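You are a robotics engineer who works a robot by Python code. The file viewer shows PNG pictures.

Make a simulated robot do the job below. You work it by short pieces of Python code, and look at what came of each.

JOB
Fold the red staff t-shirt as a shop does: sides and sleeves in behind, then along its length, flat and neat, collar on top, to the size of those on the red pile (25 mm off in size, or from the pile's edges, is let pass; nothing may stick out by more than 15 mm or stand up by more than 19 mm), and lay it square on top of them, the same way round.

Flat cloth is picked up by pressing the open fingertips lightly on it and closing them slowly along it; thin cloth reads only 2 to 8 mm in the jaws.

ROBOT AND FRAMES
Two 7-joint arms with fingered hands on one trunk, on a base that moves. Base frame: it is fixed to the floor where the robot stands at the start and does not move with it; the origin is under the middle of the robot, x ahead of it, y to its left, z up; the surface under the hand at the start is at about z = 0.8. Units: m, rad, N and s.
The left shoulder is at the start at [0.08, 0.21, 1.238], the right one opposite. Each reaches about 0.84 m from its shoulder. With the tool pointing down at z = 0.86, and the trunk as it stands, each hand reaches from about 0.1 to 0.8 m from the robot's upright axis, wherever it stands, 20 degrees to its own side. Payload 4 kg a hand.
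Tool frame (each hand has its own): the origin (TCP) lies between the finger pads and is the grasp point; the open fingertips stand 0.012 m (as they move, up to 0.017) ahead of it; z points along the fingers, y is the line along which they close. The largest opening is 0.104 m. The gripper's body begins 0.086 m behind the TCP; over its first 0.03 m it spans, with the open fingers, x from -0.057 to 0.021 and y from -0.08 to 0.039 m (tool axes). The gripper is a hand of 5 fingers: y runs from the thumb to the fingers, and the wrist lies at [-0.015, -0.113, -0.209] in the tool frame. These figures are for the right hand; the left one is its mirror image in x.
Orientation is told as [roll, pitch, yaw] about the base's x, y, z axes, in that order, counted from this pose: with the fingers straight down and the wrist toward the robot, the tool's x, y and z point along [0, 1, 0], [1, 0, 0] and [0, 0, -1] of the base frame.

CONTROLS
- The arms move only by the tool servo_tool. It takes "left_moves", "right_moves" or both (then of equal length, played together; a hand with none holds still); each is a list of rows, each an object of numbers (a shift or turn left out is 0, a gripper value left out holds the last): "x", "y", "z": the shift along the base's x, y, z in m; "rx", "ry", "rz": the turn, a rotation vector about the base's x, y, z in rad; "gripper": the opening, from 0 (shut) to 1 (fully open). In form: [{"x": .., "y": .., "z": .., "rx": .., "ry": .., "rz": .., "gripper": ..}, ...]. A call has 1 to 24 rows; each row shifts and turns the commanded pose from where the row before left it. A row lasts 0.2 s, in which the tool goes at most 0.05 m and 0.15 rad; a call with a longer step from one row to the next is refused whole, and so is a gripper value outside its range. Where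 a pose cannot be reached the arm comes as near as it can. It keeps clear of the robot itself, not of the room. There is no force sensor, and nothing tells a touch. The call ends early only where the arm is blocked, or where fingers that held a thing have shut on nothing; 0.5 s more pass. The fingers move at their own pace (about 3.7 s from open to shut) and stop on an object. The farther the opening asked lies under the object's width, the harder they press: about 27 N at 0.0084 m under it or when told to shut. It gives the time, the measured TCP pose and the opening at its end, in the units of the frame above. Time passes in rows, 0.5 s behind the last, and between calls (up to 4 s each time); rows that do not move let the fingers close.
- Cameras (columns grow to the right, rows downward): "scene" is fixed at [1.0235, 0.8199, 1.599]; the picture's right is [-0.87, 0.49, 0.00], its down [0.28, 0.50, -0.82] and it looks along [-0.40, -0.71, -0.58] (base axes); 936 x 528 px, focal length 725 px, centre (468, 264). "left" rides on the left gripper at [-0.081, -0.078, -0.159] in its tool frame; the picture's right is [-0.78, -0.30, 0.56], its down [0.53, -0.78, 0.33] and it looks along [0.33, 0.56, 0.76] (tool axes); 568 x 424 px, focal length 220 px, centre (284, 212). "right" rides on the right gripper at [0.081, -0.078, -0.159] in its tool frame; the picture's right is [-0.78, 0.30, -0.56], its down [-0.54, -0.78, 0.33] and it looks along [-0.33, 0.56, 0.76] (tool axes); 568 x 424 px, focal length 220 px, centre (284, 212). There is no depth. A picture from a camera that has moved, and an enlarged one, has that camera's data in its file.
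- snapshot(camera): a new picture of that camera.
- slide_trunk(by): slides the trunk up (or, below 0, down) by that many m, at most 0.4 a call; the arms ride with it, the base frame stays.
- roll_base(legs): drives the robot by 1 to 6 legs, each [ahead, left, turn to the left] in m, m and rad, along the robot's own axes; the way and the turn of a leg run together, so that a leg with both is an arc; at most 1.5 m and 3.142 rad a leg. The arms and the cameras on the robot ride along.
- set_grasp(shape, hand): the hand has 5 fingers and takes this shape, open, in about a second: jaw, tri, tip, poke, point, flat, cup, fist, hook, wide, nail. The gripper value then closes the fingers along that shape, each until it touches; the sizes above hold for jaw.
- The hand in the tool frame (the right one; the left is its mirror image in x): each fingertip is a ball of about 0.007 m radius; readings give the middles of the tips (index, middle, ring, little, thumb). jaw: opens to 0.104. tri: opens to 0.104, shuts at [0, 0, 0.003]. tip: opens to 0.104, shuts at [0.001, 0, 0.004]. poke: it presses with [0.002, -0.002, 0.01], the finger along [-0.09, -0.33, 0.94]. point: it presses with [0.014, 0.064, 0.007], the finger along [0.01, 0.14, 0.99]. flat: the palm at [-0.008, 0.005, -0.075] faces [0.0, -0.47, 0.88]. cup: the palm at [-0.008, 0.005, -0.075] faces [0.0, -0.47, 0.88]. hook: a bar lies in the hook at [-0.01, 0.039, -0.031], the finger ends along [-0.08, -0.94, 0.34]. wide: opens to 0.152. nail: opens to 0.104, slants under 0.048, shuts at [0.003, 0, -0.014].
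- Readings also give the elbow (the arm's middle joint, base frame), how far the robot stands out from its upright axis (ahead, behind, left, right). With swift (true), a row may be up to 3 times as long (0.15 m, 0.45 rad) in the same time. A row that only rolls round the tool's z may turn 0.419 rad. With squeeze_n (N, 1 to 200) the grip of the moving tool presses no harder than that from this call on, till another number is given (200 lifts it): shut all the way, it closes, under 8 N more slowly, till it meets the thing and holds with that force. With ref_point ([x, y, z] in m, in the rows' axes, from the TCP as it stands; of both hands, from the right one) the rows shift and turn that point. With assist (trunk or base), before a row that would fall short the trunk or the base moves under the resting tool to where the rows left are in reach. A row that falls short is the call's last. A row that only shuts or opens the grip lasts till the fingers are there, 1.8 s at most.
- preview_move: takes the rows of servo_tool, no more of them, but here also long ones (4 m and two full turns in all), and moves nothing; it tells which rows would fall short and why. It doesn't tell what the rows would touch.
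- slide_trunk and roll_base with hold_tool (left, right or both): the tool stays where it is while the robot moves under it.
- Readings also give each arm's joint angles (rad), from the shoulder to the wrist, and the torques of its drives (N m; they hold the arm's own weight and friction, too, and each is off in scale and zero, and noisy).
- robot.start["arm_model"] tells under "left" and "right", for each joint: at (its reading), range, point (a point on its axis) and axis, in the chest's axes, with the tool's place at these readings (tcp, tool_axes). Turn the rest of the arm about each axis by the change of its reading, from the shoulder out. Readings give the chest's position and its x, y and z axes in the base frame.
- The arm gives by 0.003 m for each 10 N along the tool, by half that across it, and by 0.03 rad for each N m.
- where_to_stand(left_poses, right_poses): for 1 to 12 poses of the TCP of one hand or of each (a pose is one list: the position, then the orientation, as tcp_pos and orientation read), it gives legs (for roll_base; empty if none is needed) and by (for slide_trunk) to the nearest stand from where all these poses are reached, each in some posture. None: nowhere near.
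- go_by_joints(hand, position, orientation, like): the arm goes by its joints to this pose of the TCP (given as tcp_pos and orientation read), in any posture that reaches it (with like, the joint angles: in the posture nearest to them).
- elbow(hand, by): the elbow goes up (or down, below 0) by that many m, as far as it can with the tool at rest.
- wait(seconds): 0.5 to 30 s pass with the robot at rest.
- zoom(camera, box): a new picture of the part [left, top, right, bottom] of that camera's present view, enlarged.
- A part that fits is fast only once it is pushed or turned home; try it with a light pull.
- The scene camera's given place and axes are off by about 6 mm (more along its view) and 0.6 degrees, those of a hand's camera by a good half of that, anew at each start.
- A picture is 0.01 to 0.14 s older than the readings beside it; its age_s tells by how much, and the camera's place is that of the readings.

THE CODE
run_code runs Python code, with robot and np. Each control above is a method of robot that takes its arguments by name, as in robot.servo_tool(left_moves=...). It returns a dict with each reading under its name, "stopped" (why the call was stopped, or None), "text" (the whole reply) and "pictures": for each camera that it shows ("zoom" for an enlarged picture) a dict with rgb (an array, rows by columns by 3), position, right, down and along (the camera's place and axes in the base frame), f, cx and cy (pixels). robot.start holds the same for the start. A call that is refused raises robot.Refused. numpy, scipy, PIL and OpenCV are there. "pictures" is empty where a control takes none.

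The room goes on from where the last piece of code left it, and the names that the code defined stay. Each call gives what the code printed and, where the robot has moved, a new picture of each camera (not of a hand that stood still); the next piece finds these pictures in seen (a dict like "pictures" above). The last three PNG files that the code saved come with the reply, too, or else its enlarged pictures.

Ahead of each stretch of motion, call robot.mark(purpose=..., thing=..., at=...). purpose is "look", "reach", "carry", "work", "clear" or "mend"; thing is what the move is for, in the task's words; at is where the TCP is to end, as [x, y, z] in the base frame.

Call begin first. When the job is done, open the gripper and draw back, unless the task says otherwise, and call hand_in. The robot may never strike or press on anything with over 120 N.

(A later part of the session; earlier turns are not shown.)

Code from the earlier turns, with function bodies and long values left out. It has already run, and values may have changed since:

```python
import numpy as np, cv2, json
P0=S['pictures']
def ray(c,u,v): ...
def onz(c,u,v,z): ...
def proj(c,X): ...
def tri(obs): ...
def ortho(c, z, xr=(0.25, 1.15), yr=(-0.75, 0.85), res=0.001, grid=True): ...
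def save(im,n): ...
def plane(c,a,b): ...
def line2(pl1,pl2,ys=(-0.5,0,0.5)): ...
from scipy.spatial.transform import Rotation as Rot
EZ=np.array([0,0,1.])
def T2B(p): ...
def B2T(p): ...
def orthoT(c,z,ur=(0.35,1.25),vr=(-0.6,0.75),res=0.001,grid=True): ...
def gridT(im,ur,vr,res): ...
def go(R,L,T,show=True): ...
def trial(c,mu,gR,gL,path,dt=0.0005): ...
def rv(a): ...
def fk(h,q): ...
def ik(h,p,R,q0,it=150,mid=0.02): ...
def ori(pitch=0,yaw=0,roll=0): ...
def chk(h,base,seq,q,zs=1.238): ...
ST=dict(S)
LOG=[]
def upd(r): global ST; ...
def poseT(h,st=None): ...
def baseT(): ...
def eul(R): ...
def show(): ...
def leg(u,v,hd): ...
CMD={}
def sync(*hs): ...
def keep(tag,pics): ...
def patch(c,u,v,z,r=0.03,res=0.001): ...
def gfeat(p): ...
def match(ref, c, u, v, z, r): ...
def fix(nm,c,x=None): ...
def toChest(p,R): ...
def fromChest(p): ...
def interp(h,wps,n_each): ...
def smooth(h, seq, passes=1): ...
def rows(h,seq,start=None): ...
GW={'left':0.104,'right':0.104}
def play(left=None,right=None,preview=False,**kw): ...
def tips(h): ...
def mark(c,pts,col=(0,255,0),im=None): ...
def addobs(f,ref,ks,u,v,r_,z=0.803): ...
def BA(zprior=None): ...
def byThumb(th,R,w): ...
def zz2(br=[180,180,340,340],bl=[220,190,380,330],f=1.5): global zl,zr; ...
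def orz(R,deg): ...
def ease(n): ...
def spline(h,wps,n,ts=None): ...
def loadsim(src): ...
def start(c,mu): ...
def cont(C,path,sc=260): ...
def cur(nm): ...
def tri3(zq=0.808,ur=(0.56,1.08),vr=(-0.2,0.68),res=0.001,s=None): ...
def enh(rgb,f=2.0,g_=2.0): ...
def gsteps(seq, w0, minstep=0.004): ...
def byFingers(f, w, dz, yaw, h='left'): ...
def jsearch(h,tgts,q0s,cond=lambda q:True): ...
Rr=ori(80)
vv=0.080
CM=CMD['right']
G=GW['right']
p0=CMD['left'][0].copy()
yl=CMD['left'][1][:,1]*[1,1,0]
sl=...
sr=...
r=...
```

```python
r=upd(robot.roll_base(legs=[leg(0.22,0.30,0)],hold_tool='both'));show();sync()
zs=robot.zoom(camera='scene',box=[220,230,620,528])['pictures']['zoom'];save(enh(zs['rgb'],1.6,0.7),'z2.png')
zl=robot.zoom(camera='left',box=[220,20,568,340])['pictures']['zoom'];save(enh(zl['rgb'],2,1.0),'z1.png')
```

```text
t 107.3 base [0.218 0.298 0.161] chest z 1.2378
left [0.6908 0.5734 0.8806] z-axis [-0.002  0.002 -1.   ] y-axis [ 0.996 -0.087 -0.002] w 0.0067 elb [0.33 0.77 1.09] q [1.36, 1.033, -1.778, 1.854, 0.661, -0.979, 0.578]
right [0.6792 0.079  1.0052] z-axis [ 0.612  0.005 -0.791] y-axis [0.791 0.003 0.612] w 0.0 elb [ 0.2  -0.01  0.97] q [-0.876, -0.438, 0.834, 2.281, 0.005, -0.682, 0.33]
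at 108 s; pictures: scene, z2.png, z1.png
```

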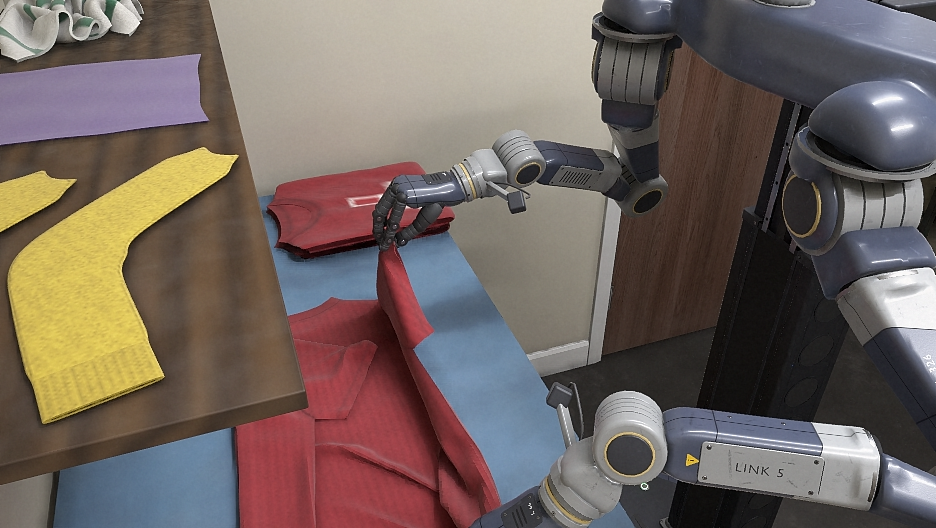

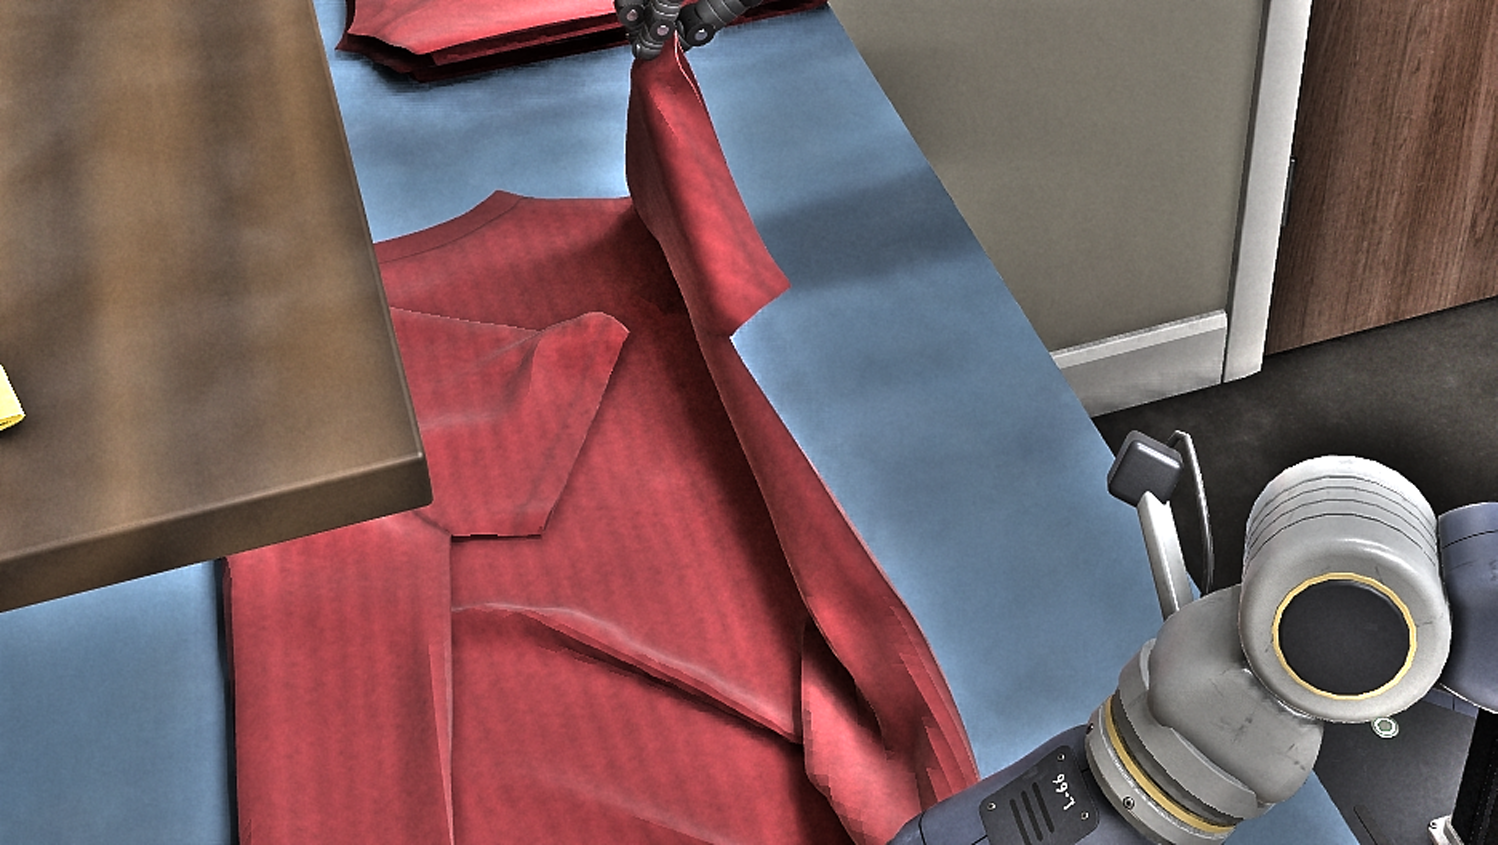

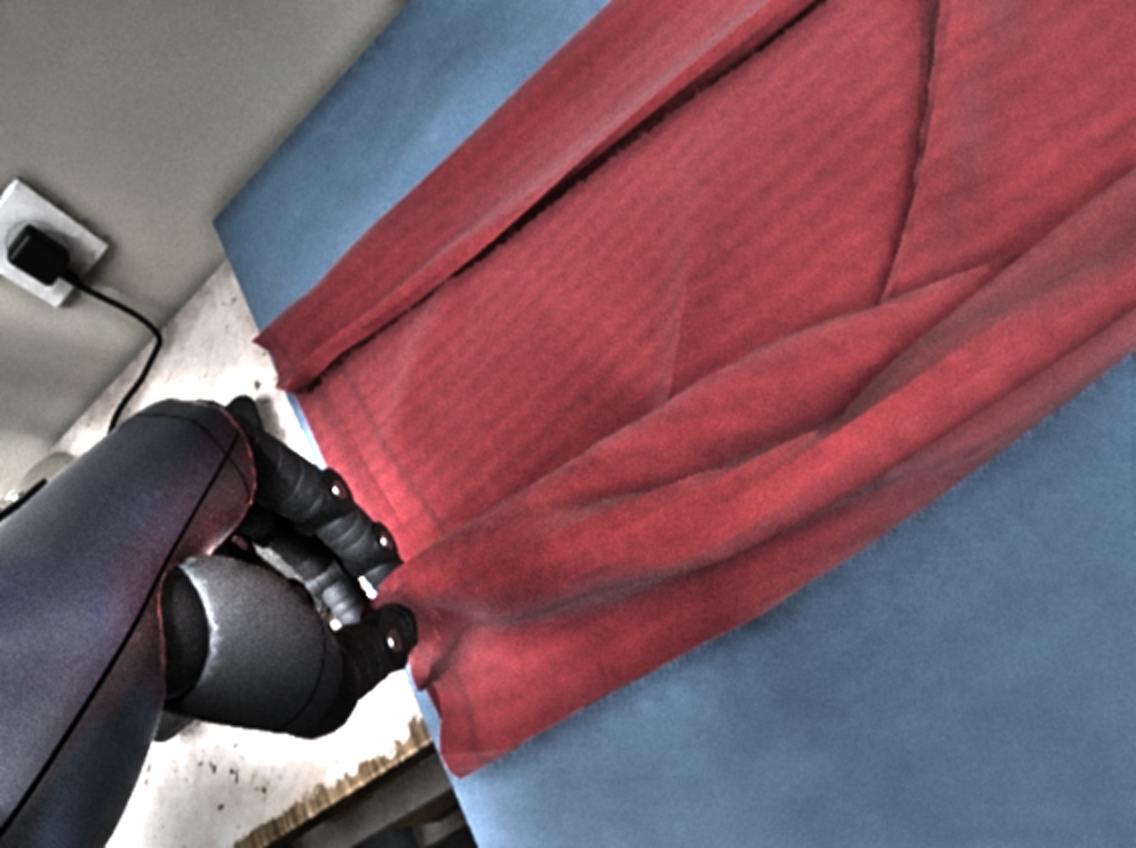

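```python
robot.mark(purpose='work',thing='red t-shirt: fold the near side and sleeve in',at=T2B([0.862,0.076,0.858]).tolist())
sl=spline('left',[((0.725,0.572,0.872),ori(-4,-5),None),((0.745,0.572,0.858),ori(-8,-5),None),((0.757,0.572,0.842),ori(-12,-5),None)],16)
sr=spline('right',[((0.765,0.077,0.985),ori(22),None),((0.83,0.076,0.925),ori(6),None),((0.862,0.076,0.858),ori(-8),None)],16)
r=play(sl,sr,preview=True)
if 'fall short' not in r['text']: r=play(sl,sr);show()
zs=robot.zoom(camera='scene',box=[140,280,620,528])['pictures']['zoom']
tri3(s=zs,ur=(0.56,1.05),zq=0.807)
```

```text
every row is in reach
left fingertips at the last pose, as now bent (base frame): [[0.848, 0.431, 0.836], [0.851, 0.448, 0.838], [0.853, 0.464, 0.841], [0.861, 0.478, 0.853], [0.837, 0.438, 0.843]]
right fingertips at the last pose, as now bent (base frame): [[0.867, -0.063, 0.853], [0.864, -0.079, 0.853], [0.858, -0.094, 0.857], [0.859, -0.11, 0.869], [0.855, -0.067, 0.855]]
left err mm [ 0.4 -0.1 -0.2] deg 0.3 w 0.0067
right err mm [0.9 0.4 0.4] deg 0.1 w 0.0
t 111.2 base [0.218 0.298 0.161] chest z 1.2376
left [0.7574 0.5719 0.8418] z-axis [-0.204  0.02  -0.979] y-axis [ 0.975 -0.087 -0.205] w 0.0067 elb [0.43 0.74 1.1 ] q [0.976, 1.089, -1.625, 1.408, 0.909, -1.042, 0.447]
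right [0.8629 0.0764 0.8584] z-axis [-0.138  0.    -0.99 ] y-axis [ 0.99  -0.    -0.138] w 0.0 elb [0.51 0.19 1.04] q [-0.354, 0.901, 0.918, 1.026, -0.469, -1.185, -0.426]
at 112 s; pictures: scene, right, left, o.png
```

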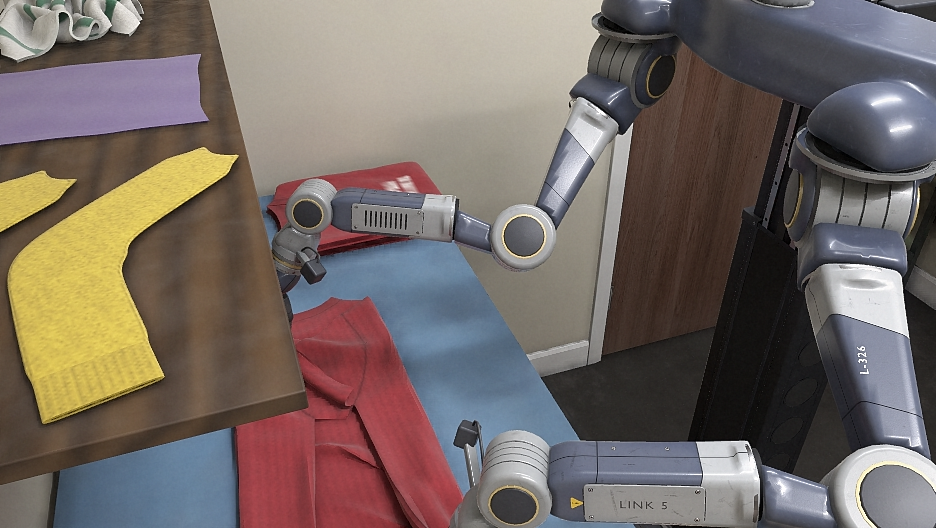

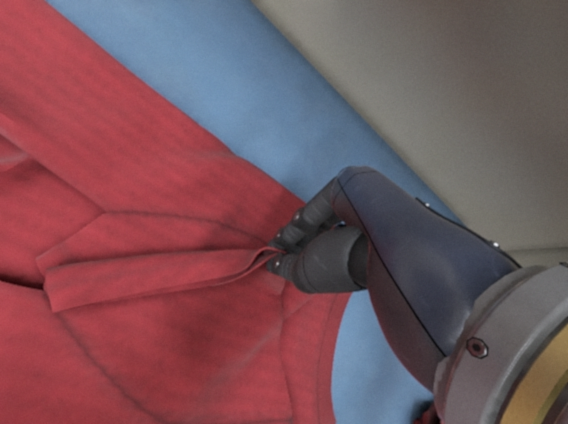

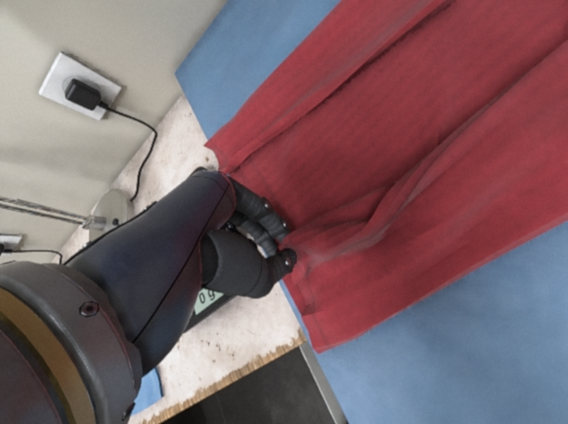

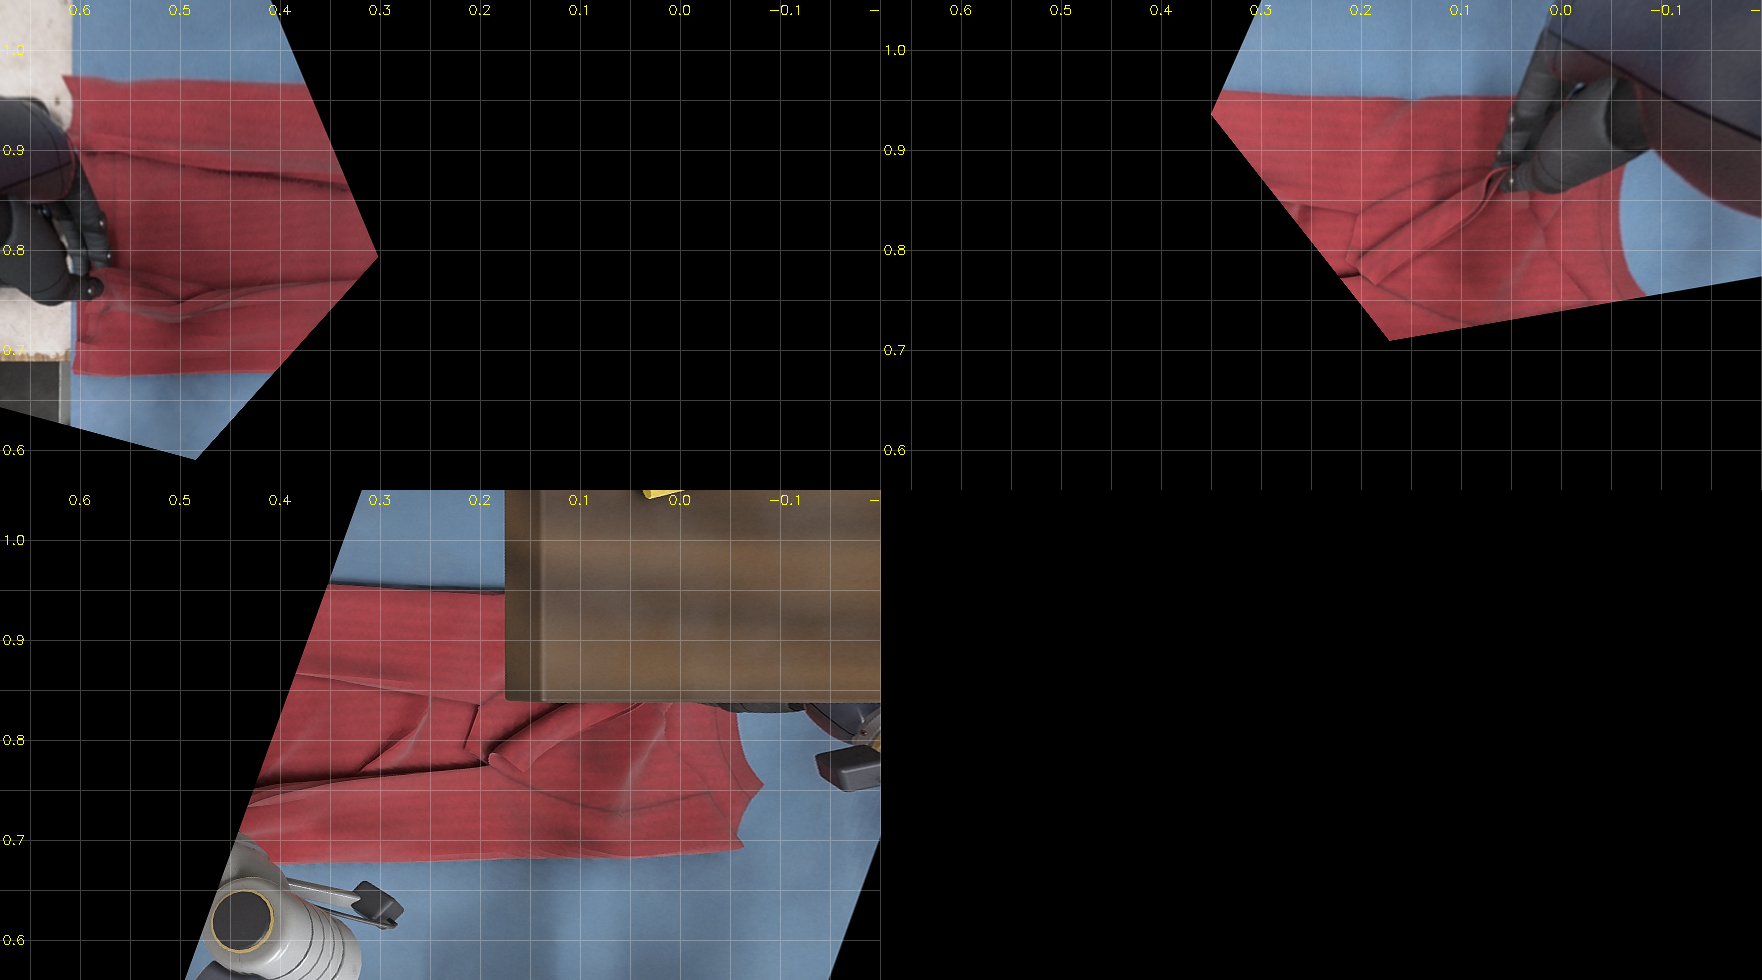

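```python
robot.mark(purpose='work',thing='red t-shirt: lay the near side down parallel to the far fold',at=T2B([0.882,0.076,0.836]).tolist())
sl=spline('left',[((0.785,0.573,0.845),ori(-16,-5),None),((0.807,0.573,0.832),ori(-22,-5),None)],10)
sr=spline('right',[((0.882,0.075,0.836),ori(-18),None)],10)
r=play(sl,sr,preview=True)
if 'fall short' not in r['text']: r=play(sl,sr);show()
zs=robot.zoom(camera='scene',box=[140,280,620,528])['pictures']['zoom']
tri3(s=zs,ur=(0.6,1.03),zq=0.807);zz2(br=[20,120,360,400],bl=[220,100,520,380])
```

```text
every row is in reach
left fingertips at the last pose, as now bent (base frame): [[0.897, 0.424, 0.825], [0.9, 0.441, 0.826], [0.902, 0.457, 0.83], [0.912, 0.47, 0.841], [0.887, 0.431, 0.834]]
right fingertips at the last pose, as now bent (base frame): [[0.886, -0.067, 0.831], [0.882, -0.083, 0.831], [0.878, -0.098, 0.835], [0.88, -0.115, 0.847], [0.874, -0.071, 0.834]]
left err mm [ 0.4  0.  -0.6] deg 0.4 w 0.0066
right err mm [ 1.1 -0.3 -0.3] deg 0.2 w 0.0
t 114.7 base [0.218 0.298 0.161] chest z 1.2382
left [0.8074 0.573  0.8314] z-axis [-0.371  0.038 -0.928] y-axis [ 0.924 -0.083 -0.373] w 0.0066 elb [0.5  0.7  1.12] q [0.661, 1.166, -1.515, 0.951, 1.138, -1.124, 0.241]
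right [0.8831 0.0747 0.8357] z-axis [-0.306  0.002 -0.952] y-axis [ 0.952  0.002 -0.306] w 0.0 elb [0.55 0.15 1.08] q [-0.162, 1.068, 0.848, 0.581, -0.621, -1.161, -0.288]
at 115 s; pictures: scene, right, left, o.png, z1.png
```

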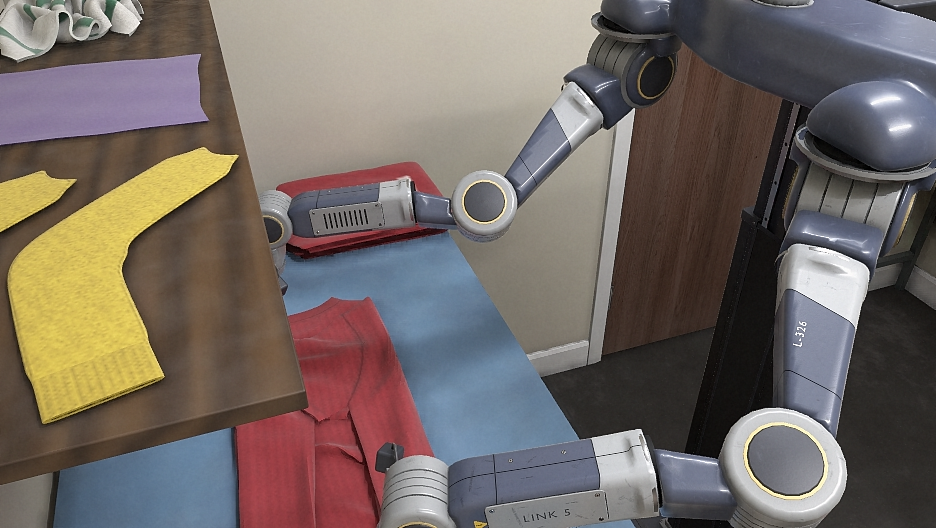

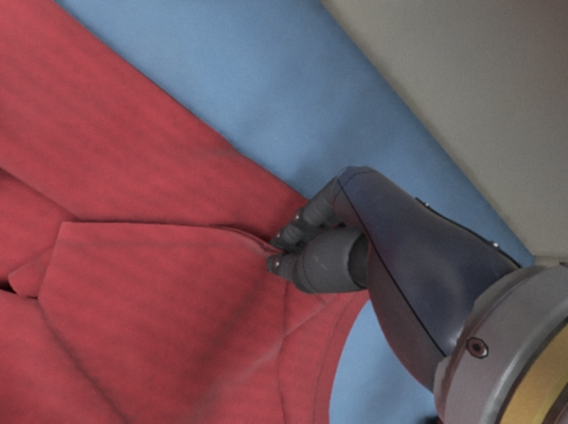

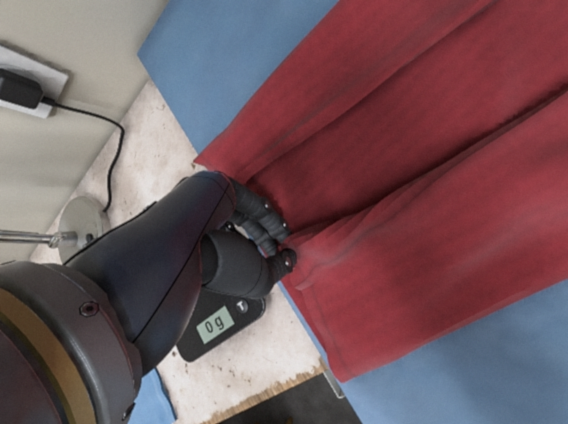

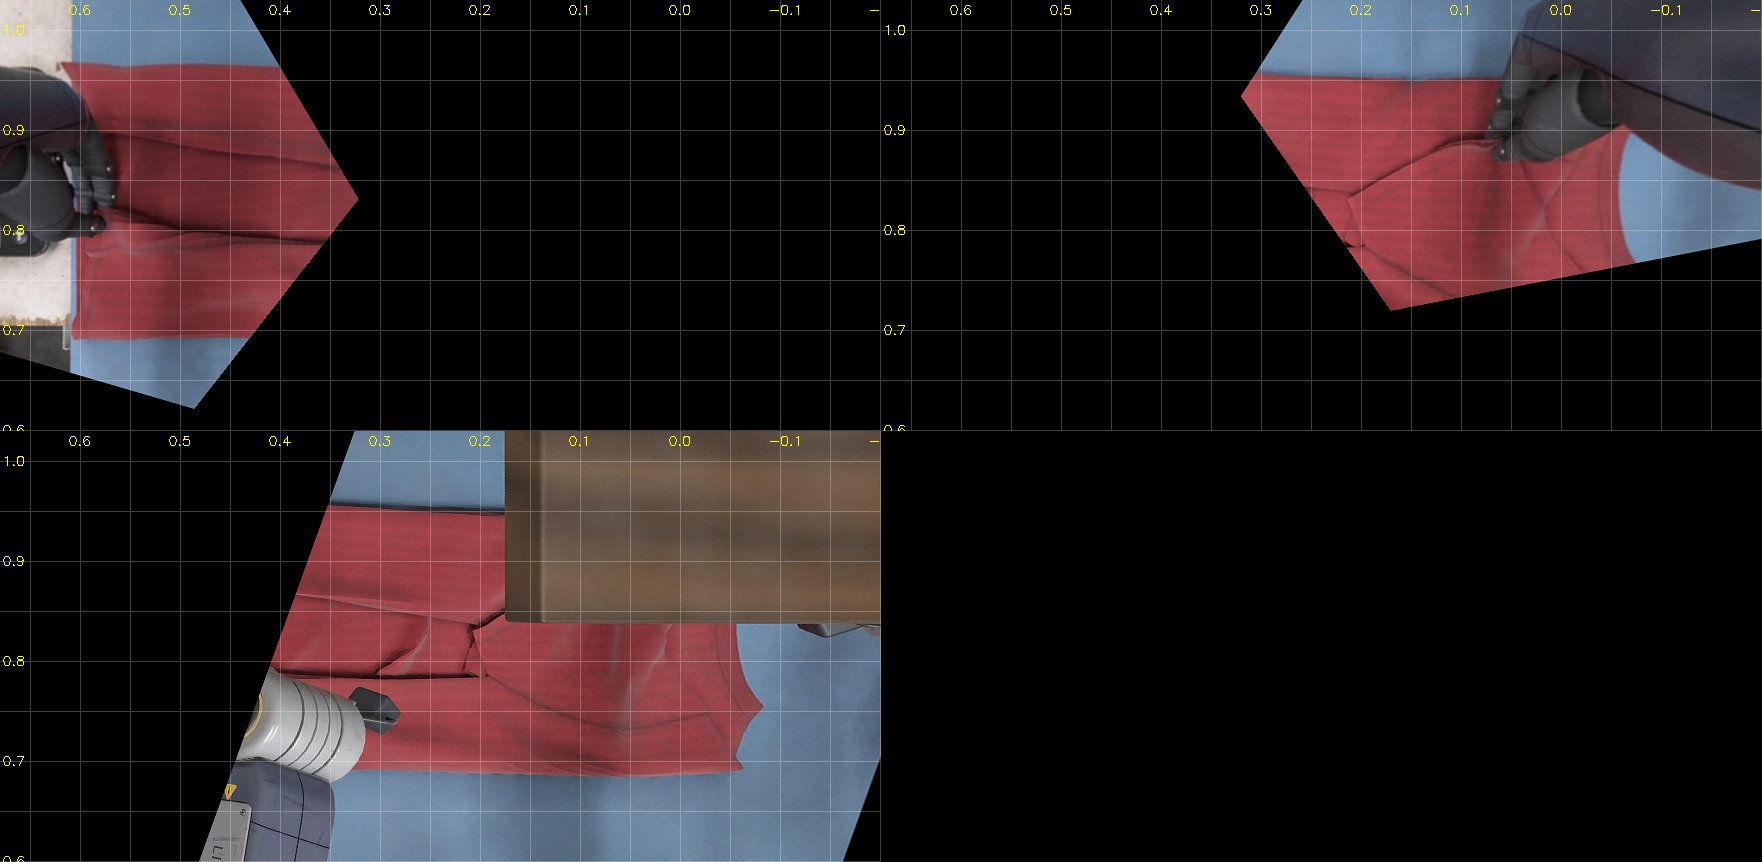

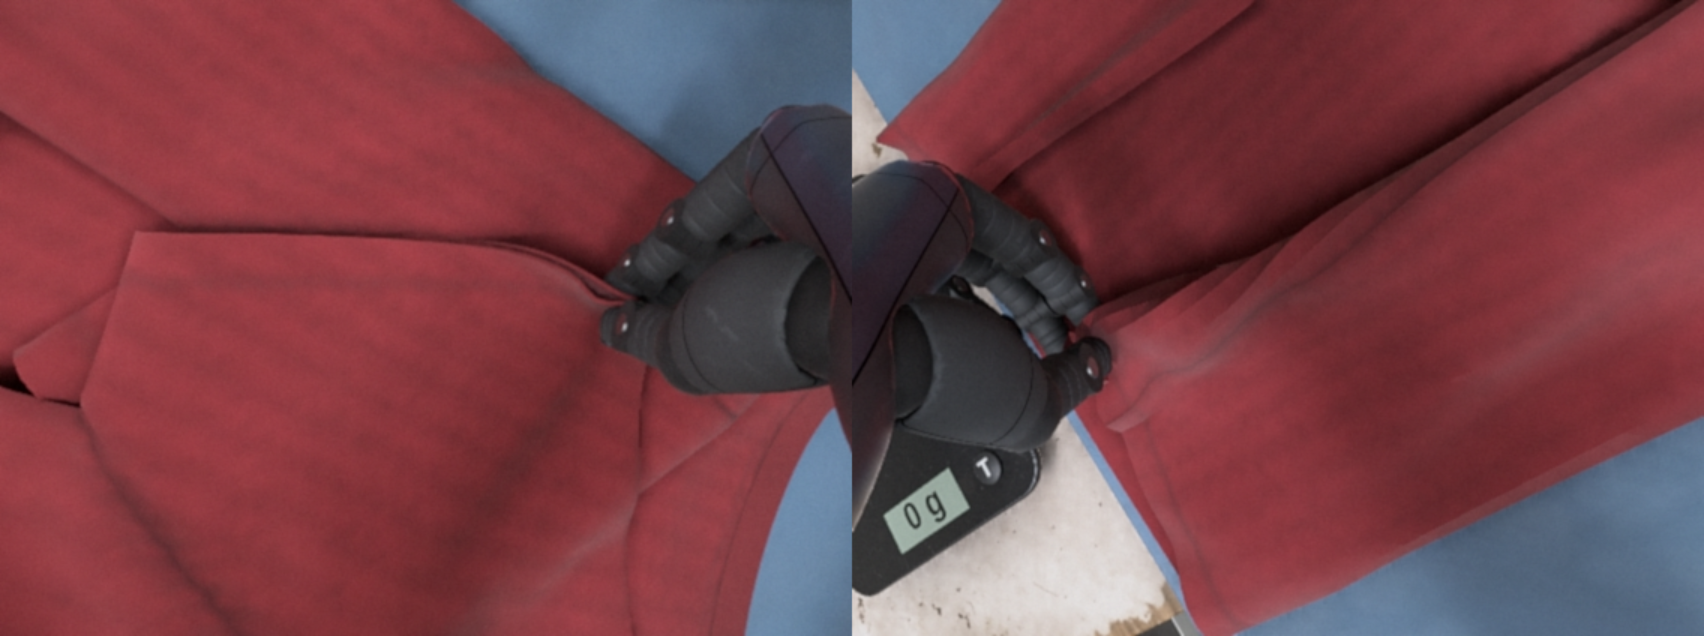

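```python
robot.mark(purpose='clear',thing='near flap of the red t-shirt',at=T2B([0.90,0.075,0.89]).tolist())
def th(t,pit,yaw,w): R=ori(pit,yaw);return (byThumb(t,R,w),R,w)
sl=interp('left',[((0.821,0.573,0.829),ori(-14,-5),0.0),th((0.817,0.573,0.825),-6,-5,0.02),th((0.825,0.573,0.822),-1,-5,0.036),th((0.858,0.571,0.822),2,-5,0.04),th((0.866,0.571,0.845),2,-5,0.04),th((0.85,0.565,0.89),0,-5,0.04)],[3,3,3,4,2,3])
sr=interp('right',[((0.884,0.075,0.834),ori(-12),0.0),th((0.878,0.075,0.830),-5,0,0.02),th((0.884,0.075,0.829),0,0,0.036),th((0.905,0.075,0.830),6,0,0.04),th((0.905,0.075,0.85),6,0,0.04),th((0.87,0.085,0.895),0,0,0.04)],[3,3,3,4,2,3])
for s in (sl,sr): s[3]=(s[3][0],s[3][1],0.016);s[4]=(s[4][0],s[4][1],0.016)
sl=gsteps(sl,0.0);sr=gsteps(sr,0.0)
r=play(sl,sr,preview=True)
if 'fall short' not in r['text']: r=play(sl,sr);show()
zs=robot.zoom(camera='scene',box=[140,280,620,528])['pictures']['zoom']
tri3(s=zs,ur=(0.6,1.03),zq=0.807);zz2(br=[20,100,400,424],bl=[220,100,520,400])
```

```text
every row is in reach
left fingertips at the last pose, as now bent (base frame): [[0.966, 0.402, 0.89], [0.969, 0.419, 0.891], [0.97, 0.435, 0.894], [0.975, 0.449, 0.906], [0.954, 0.409, 0.894]]
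right fingertips at the last pose, as now bent (base frame): [[0.904, -0.06, 0.895], [0.9, -0.076, 0.895], [0.895, -0.091, 0.898], [0.893, -0.107, 0.911], [0.891, -0.064, 0.895]]
left err mm [ 0.3  0.  -0. ] deg 0.2 w 0.0389
right err mm [0.1 0.  0.4] deg 0.2 w 0.0399
t 118.8 base [0.218 0.298 0.161] chest z 1.2379
left [0.8772 0.5627 0.8936] z-axis [-0.    -0.002 -1.   ] y-axis [ 0.996 -0.085  0.   ] w 0.0389 elb [0.49 0.71 1.12] q [0.733, 1.187, -1.477, 1.108, 0.96, -0.866, 0.379]
right [0.8971 0.085  0.899 ] z-axis [ 0.002 -0.002 -1.   ] y-axis [1.    0.002 0.002] w 0.0399 elb [0.51 0.19 1.05] q [-0.37, 0.942, 0.904, 1.051, -0.44, -1.114, -0.431]
at 119 s; pictures: scene, right, left, o.png, z1.png
```

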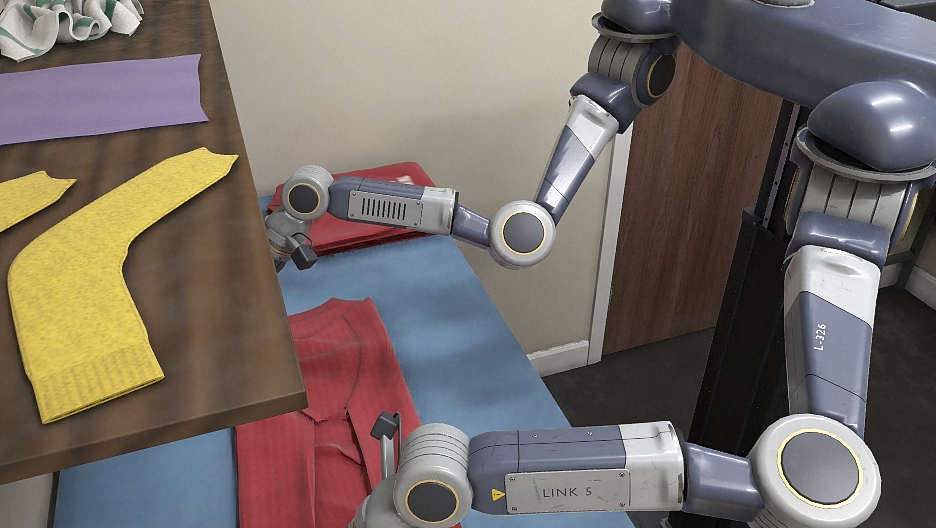

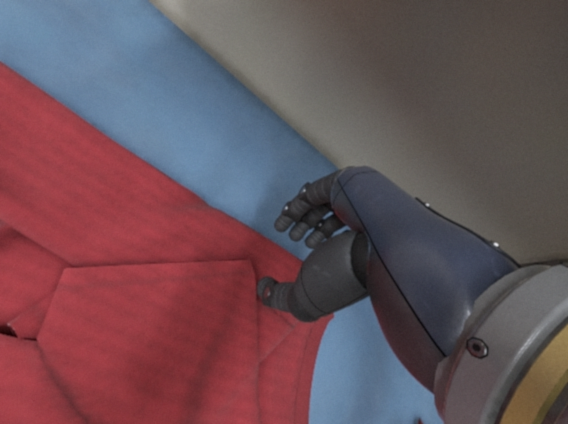

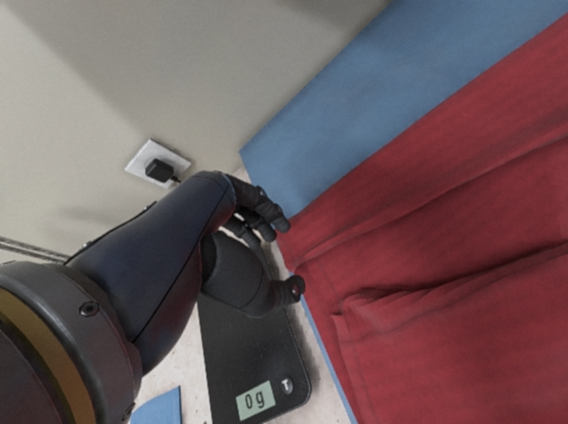

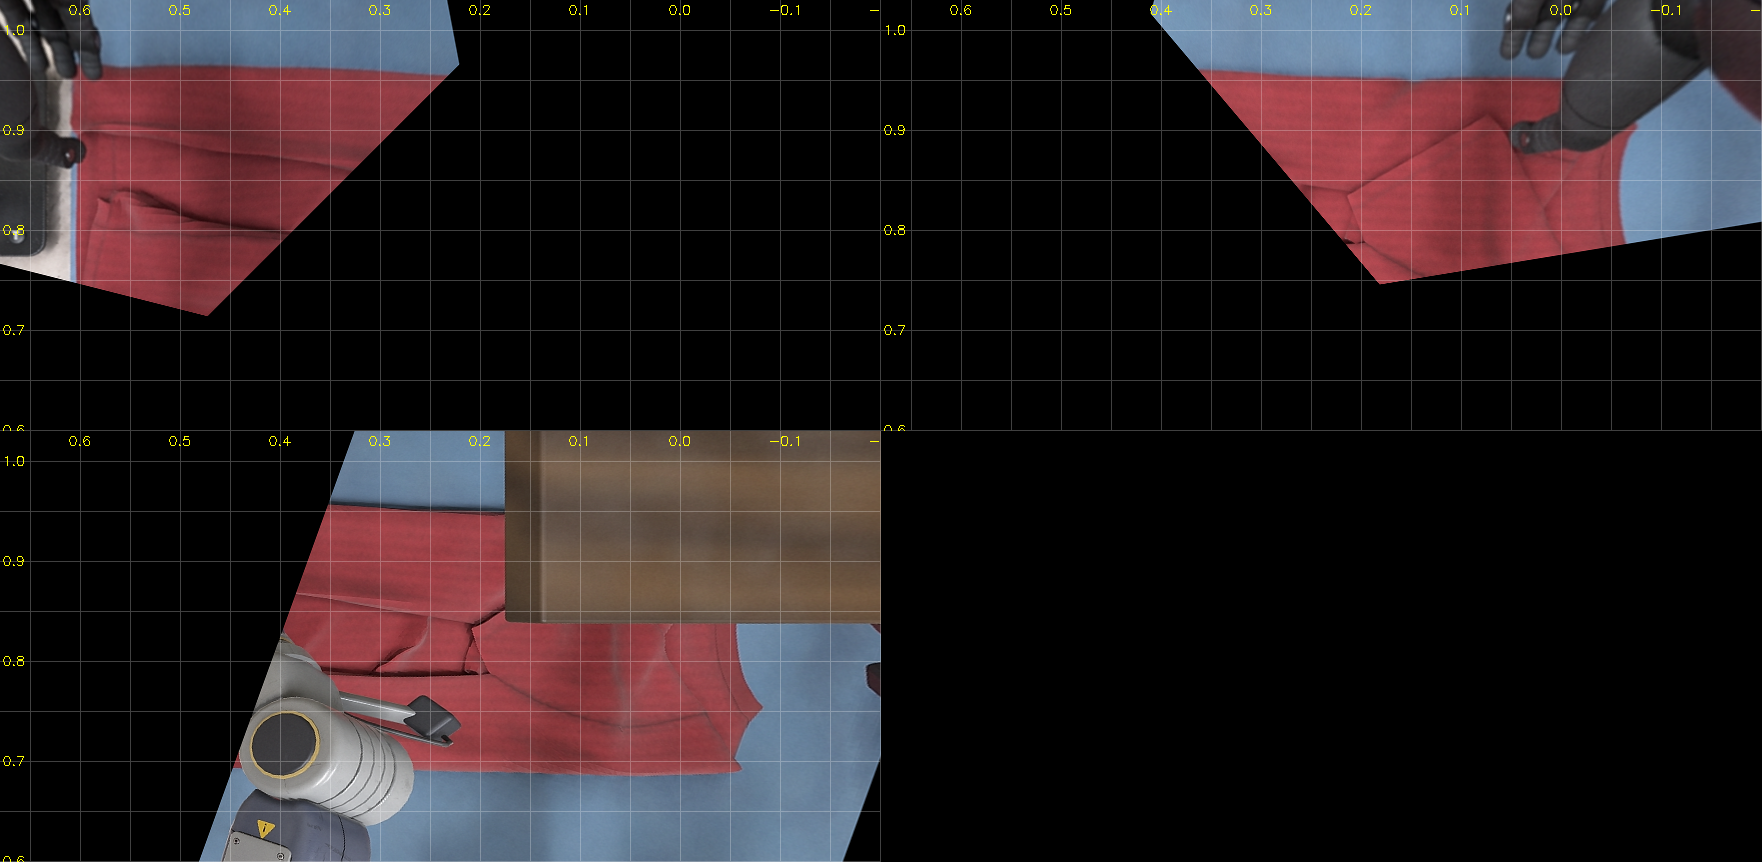

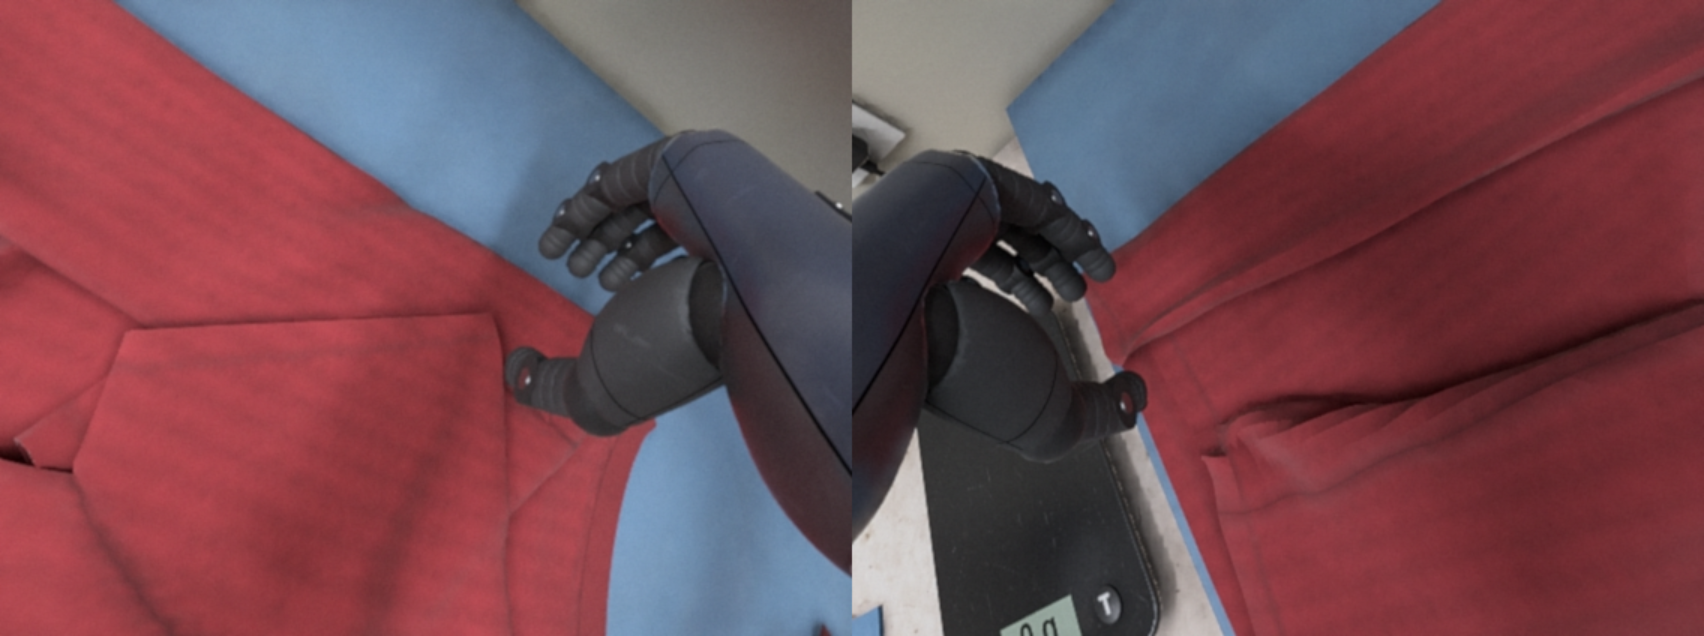

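```python
keep('strip',seen)
s0=fix('scene',P0['scene']);l0=fix('left',P0['left']);r0=fix('right',P0['right'])
for hb in (0.15,0.2,0.25):
    print(hb,[np.round(onz(s0,u/2,v/2,hb)[:2],2).tolist() for u,v in [(1140,825),(1155,775),(1260,725),(1500,822),(1540,850),(1553,975),(1440,1040),(1240,1005)]],[np.round(onz(l0,u/2,v/2,hb)[:2],2).tolist() for u,v in [(945,657),(1090,612),(925,790)]])
l1=fix('left',LOG[1][2]['left']);r1=fix('right',LOG[1][2]['right'])
im=np.concatenate([orthoT(c,0.0,ur=(0.1,1.1),vr=(-0.6,1.1),res=0.002) for c in (l0,l1)],1)
lx=fix('left',[l for l in LOG if l[0]=='pre2'][0][2]['left'])
im2=np.concatenate([orthoT(c,0.0,ur=(0.1,1.1),vr=(-0.6,1.1),res=0.002) for c in (r1,lx)],1)
save(np.clip(np.concatenate([im,im2],0)*1.6,0,255).astype(np.uint8),'o.png')
```

```text
0.15 [[0.11, -0.25], [0.03, -0.32], [-0.16, -0.33], [-0.32, -0.02], [-0.33, 0.05], [-0.18, 0.2], [0.0, 0.2], [0.18, 0.04]] [[0.25, 0.11], [0.25, -0.09], [0.1, 0.24]]
0.2 [[0.14, -0.21], [0.07, -0.28], [-0.12, -0.29], [-0.27, 0.01], [-0.28, 0.07], [-0.14, 0.22], [0.04, 0.22], [0.2, 0.07]] [[0.26, 0.11], [0.25, -0.08], [0.12, 0.24]]
0.25 [[0.17, -0.18], [0.1, -0.24], [-0.08, -0.25], [-0.23, 0.04], [-0.24, 0.1], [-0.1, 0.24], [0.07, 0.24], [0.23, 0.1]] [[0.26, 0.11], [0.26, -0.07], [0.13, 0.23]]
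at 119 s; pictures: o.png
```

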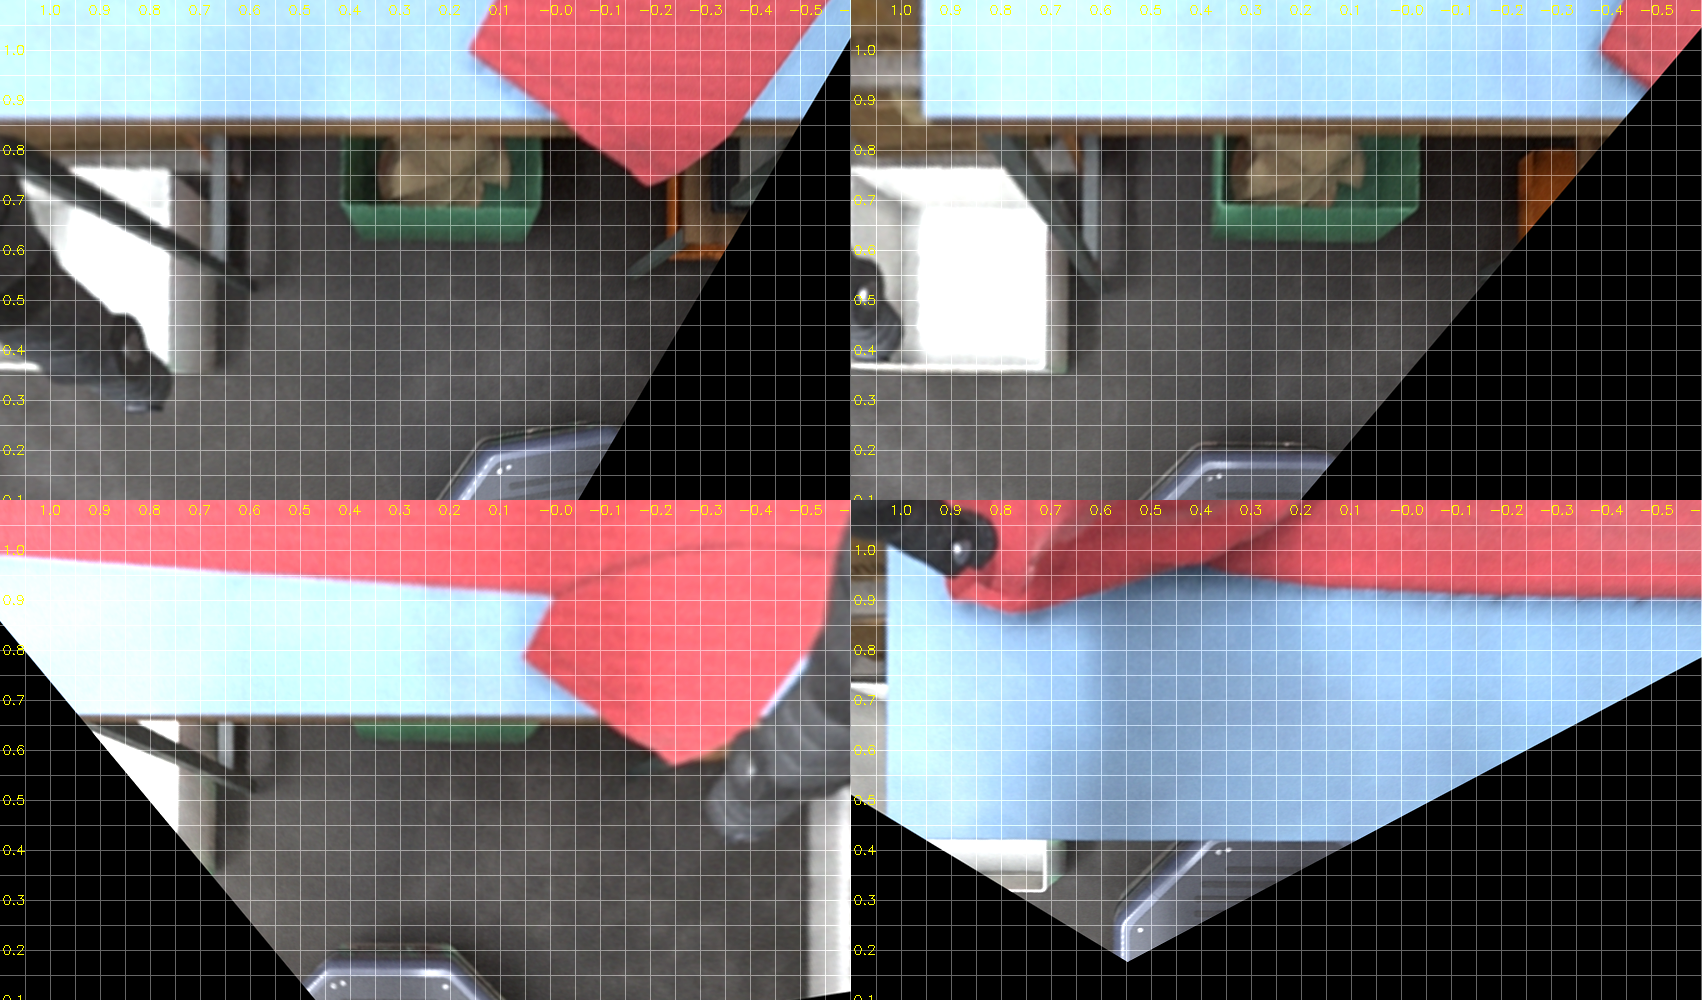

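```python
def simpath(stages,qs=None,zs=1.238,verbose=True):
    """stages: list of (base(u,v,hd), left(p,R), right(p,R)); follows both arms with small steps"""
    q={h:np.array(ST[h+'_joint angles']) for h in('left','right')} if qs is None else dict(qs)
    b0=np.array(baseT());cur_={h:poseT(h) for h in q}
    for b,L,R_ in stages:
        out={}
        for h,(p,R) in (('left',L),('right',R_)):
            p0,Ra=cur_[h];d=Rot.from_matrix(R@Ra.T).as_rotvec();emax=0
            for t in np.linspace(0,1,11)[1:]:
                bb=b0+(np.array(b)-b0)*t;Rb=rv(EZ*np.radians(bb[2]));o=np.array([bb[0],bb[1],zs])+Rb@[0.0026,0.0015,0]
                q[h],e,pts=ik(h,Rb.T@(p0+(np.array(p)-p0)*t-o),Rb.T@rv(d*t)@Ra,q[h],it=13,mid=0.03);emax=max(emax,e)
            cur_[h]=(np.array(p,float),R);out[h]=pts@Rb.T+o
            if verbose: print(h[0],np.round(p,2),'e %.3f'%emax,np.round(q[h],2),'elb',np.round(out[h][3],2),'wr',np.round(out[h][5],2),'d %.3f'%np.linalg.norm(out[h][5]-out[h][1]))
        seg=lambda P:np.concatenate([np.linspace(P[1],P[3],8),np.linspace(P[3],P[5],8)])
        A=np.concatenate([seg(out['left']),np.linspace(out['left'][5],cur_['left'][0],8)]);B=np.concatenate([seg(out['right']),np.linspace(out['right'][5],cur_['right'][0],8)])
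        print('   arms apart %.3f'%np.linalg.norm(A[:,None]-B[None],axis=2).min());b0=np.array(b,float)
    return q
B1=(0.30,0.33,33);B2=(0.29,0.06,18)
simpath([(B1,((0.72,0.57,0.88),ori(0,-85)),((0.935,0.57,0.88),ori(0,85))),
(B1,((0.72,0.57,0.815),ori(0,-85)),((0.935,0.57,0.815),ori(0,85))),
(B1,((0.72,0.45,0.98),ori(5,-85)),((0.935,0.45,0.98),ori(40,80))),
(B1,((0.72,0.29,1.07),ori(10,-80)),((0.93,0.29,1.07),ori(55,75))),
(B2,((0.715,0.29,1.07),ori(10,-80)),((0.925,0.29,1.07),ori(55,75))),
(B2,((0.715,0.11,0.99),ori(0,-85)),((0.925,0.11,0.99),ori(45,80))),
(B2,((0.712,0.02,0.845),ori(-15,-88)),((0.925,0.02,0.845),ori(25,85))),
(B2,((0.712,-0.05,0.845),ori(0,-88)),((0.925,-0.05,0.845),ori(0,85))),
(B2,((0.715,0.25,0.83),ori(0,88)),((0.925,0.25,0.83),ori(0,88)))]);
```

```text
l [0.72 0.57 0.88] e 0.000 [ 0.14  1.01 -1.09  0.96  1.49 -1.48 -1.42] elb [0.43 0.73 1.07] wr [0.72 0.68 1.09] d 0.513
r [0.94 0.57 0.88] e 0.000 [-0.16  0.99  0.64  0.72  0.08 -1.36 -1.21] elb [0.65 0.37 1.06] wr [0.94 0.46 1.09] d 0.547
   arms apart 0.215
l [0.72 0.57 0.82] e 0.000 [ 0.07  0.9  -1.    0.81  1.38 -1.42 -1.56] elb [0.43 0.7  1.04] wr [0.73 0.68 1.02] d 0.536
r [0.94 0.57 0.82] e 0.000 [-0.06  0.94  0.43  0.54  0.26 -1.16 -1.24] elb [0.66 0.34 1.05] wr [0.94 0.46 1.02] d 0.568
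   arms apart 0.215
l [0.72 0.45 0.98] e 0.000 [-0.01  1.08 -1.    1.18  1.52 -1.48 -1.05] elb [0.46 0.7  1.09] wr [0.72 0.58 1.18] d 0.476
r [0.94 0.45 0.98] e 0.000 [ 0.32  0.58  0.3   1.25  1.15 -1.49 -1.31] elb [0.62 0.24 0.98] wr [0.91 0.23 1.07] d 0.464
   arms apart 0.213
l [0.72 0.29 1.07] e 0.000 [-0.34  1.22 -0.93  1.21  1.45 -1.32 -0.62] elb [0.52 0.63 1.12] wr [0.71 0.44 1.26] d 0.470
r [0.93 0.29 1.07] e 0.000 [ 0.89  0.59  0.04  1.33  1.61 -1.64 -1.22] elb [0.62 0.15 0.98] wr [0.88 0.06 1.1 ] d 0.448
   arms apart 0.176
l [0.72 0.29 1.07] e 0.000 [ 0.62  1.17 -0.98  1.41  1.77 -1.62 -0.97] elb [0.45 0.51 1.11] wr [0.7  0.44 1.26] d 0.432
r [0.92 0.29 1.07] e 0.000 [ 0.03  0.76 -0.16  1.05  1.54 -0.89 -1.3 ] elb [ 0.62 -0.06  1.01] wr [0.88 0.06 1.1 ] d 0.500
   arms apart 0.206
l [0.72 0.11 0.99] e 0.000 [ 0.21  1.14 -1.2   1.44  1.5  -1.35 -0.71] elb [0.53 0.43 1.11] wr [0.72 0.22 1.2 ] d 0.425
r [0.92 0.11 0.99] e 0.000 [ 0.38  0.69 -0.12  1.03  1.47 -1.39 -1.39] elb [ 0.61 -0.13  0.99] wr [ 0.9  -0.12  1.06] d 0.503
   arms apart 0.209
l [0.71 0.02 0.84] e 0.000 [-0.25  1.   -1.21  1.05  1.15 -1.25 -0.69] elb [0.55 0.32 1.07] wr [0.73 0.08 1.08] d 0.499
r [0.92 0.02 0.84] e 0.000 [ 0.56  0.79 -0.37  0.65  1.36 -1.44 -1.68] elb [ 0.62 -0.17  1.01] wr [ 0.92 -0.17  0.99] d 0.556
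   arms apart 0.213
l [ 0.71 -0.05  0.84] e 0.000 [-0.37  0.87 -0.95  0.98  1.14 -1.11 -0.84] elb [0.52 0.29 1.04] wr [0.72 0.06 1.05] d 0.510
r [ 0.92 -0.05  0.84] e 0.000 [ 0.7   0.89 -0.72  0.82  1.17 -1.45 -1.41] elb [ 0.63 -0.21  1.04] wr [ 0.93 -0.16  1.05] d 0.534
   arms apart 0.213
l [0.72 0.25 0.83] e 0.000 [-0.51  0.52 -0.25  1.23 -0.51 -1.95  1.8 ] elb [0.43 0.26 0.97] wr [0.7  0.14 1.04] d 0.466
r [0.92 0.25 0.83] e 0.000 [-0.13  1.2  -0.57  0.08  1.22 -1.02 -1.34] elb [ 0.68 -0.01  1.11] wr [0.94 0.14 1.04] d 0.598
   arms apart 0.131
at 119 s; pictures: none, as the robot has not moved
```

```python
robot.mark(purpose='reach',thing='the two hem corners of the red t-shirt',at=T2B([0.935,0.57,0.87]).tolist())
sl=spline('left',[((0.72,0.572,0.885),ori(0,-85),0.04)],14)
r=play(sl,preview=True)
if 'fall short' not in r['text']:
    r=play(sl)
    r=upd(robot.roll_base(legs=[leg(*B1)],hold_tool='left'));show();sync()
```

```text
every row is in reach
left fingertips at the last pose, as now bent (base frame): [[0.797, 0.419, 0.881], [0.814, 0.417, 0.881], [0.83, 0.416, 0.885], [0.846, 0.412, 0.897], [0.808, 0.472, 0.882]]
left err mm [ 0.8  0.3 -0.4] deg 0.4 w 0.0389
t 126.9 base [ 0.302  0.334 32.647] chest z 1.238
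left [0.7207 0.5698 0.8847] z-axis [-0.003 -0.005 -1.   ] y-axis [ 0.088 -0.996  0.005] w 0.0389 elb [0.43 0.76 1.11] q [0.211, 1.157, -1.405, 0.995, 1.777, -1.325, -1.396]
right [0.9891 0.5169 0.8985] z-axis [ 0.003 -0.001 -1.   ] y-axis [0.84  0.542 0.002] w 0.0399 elb [0.61 0.4  1.05] q [-0.37, 0.942, 0.904, 1.051, -0.44, -1.114, -0.431]
at 127 s; pictures: scene, right, left
```

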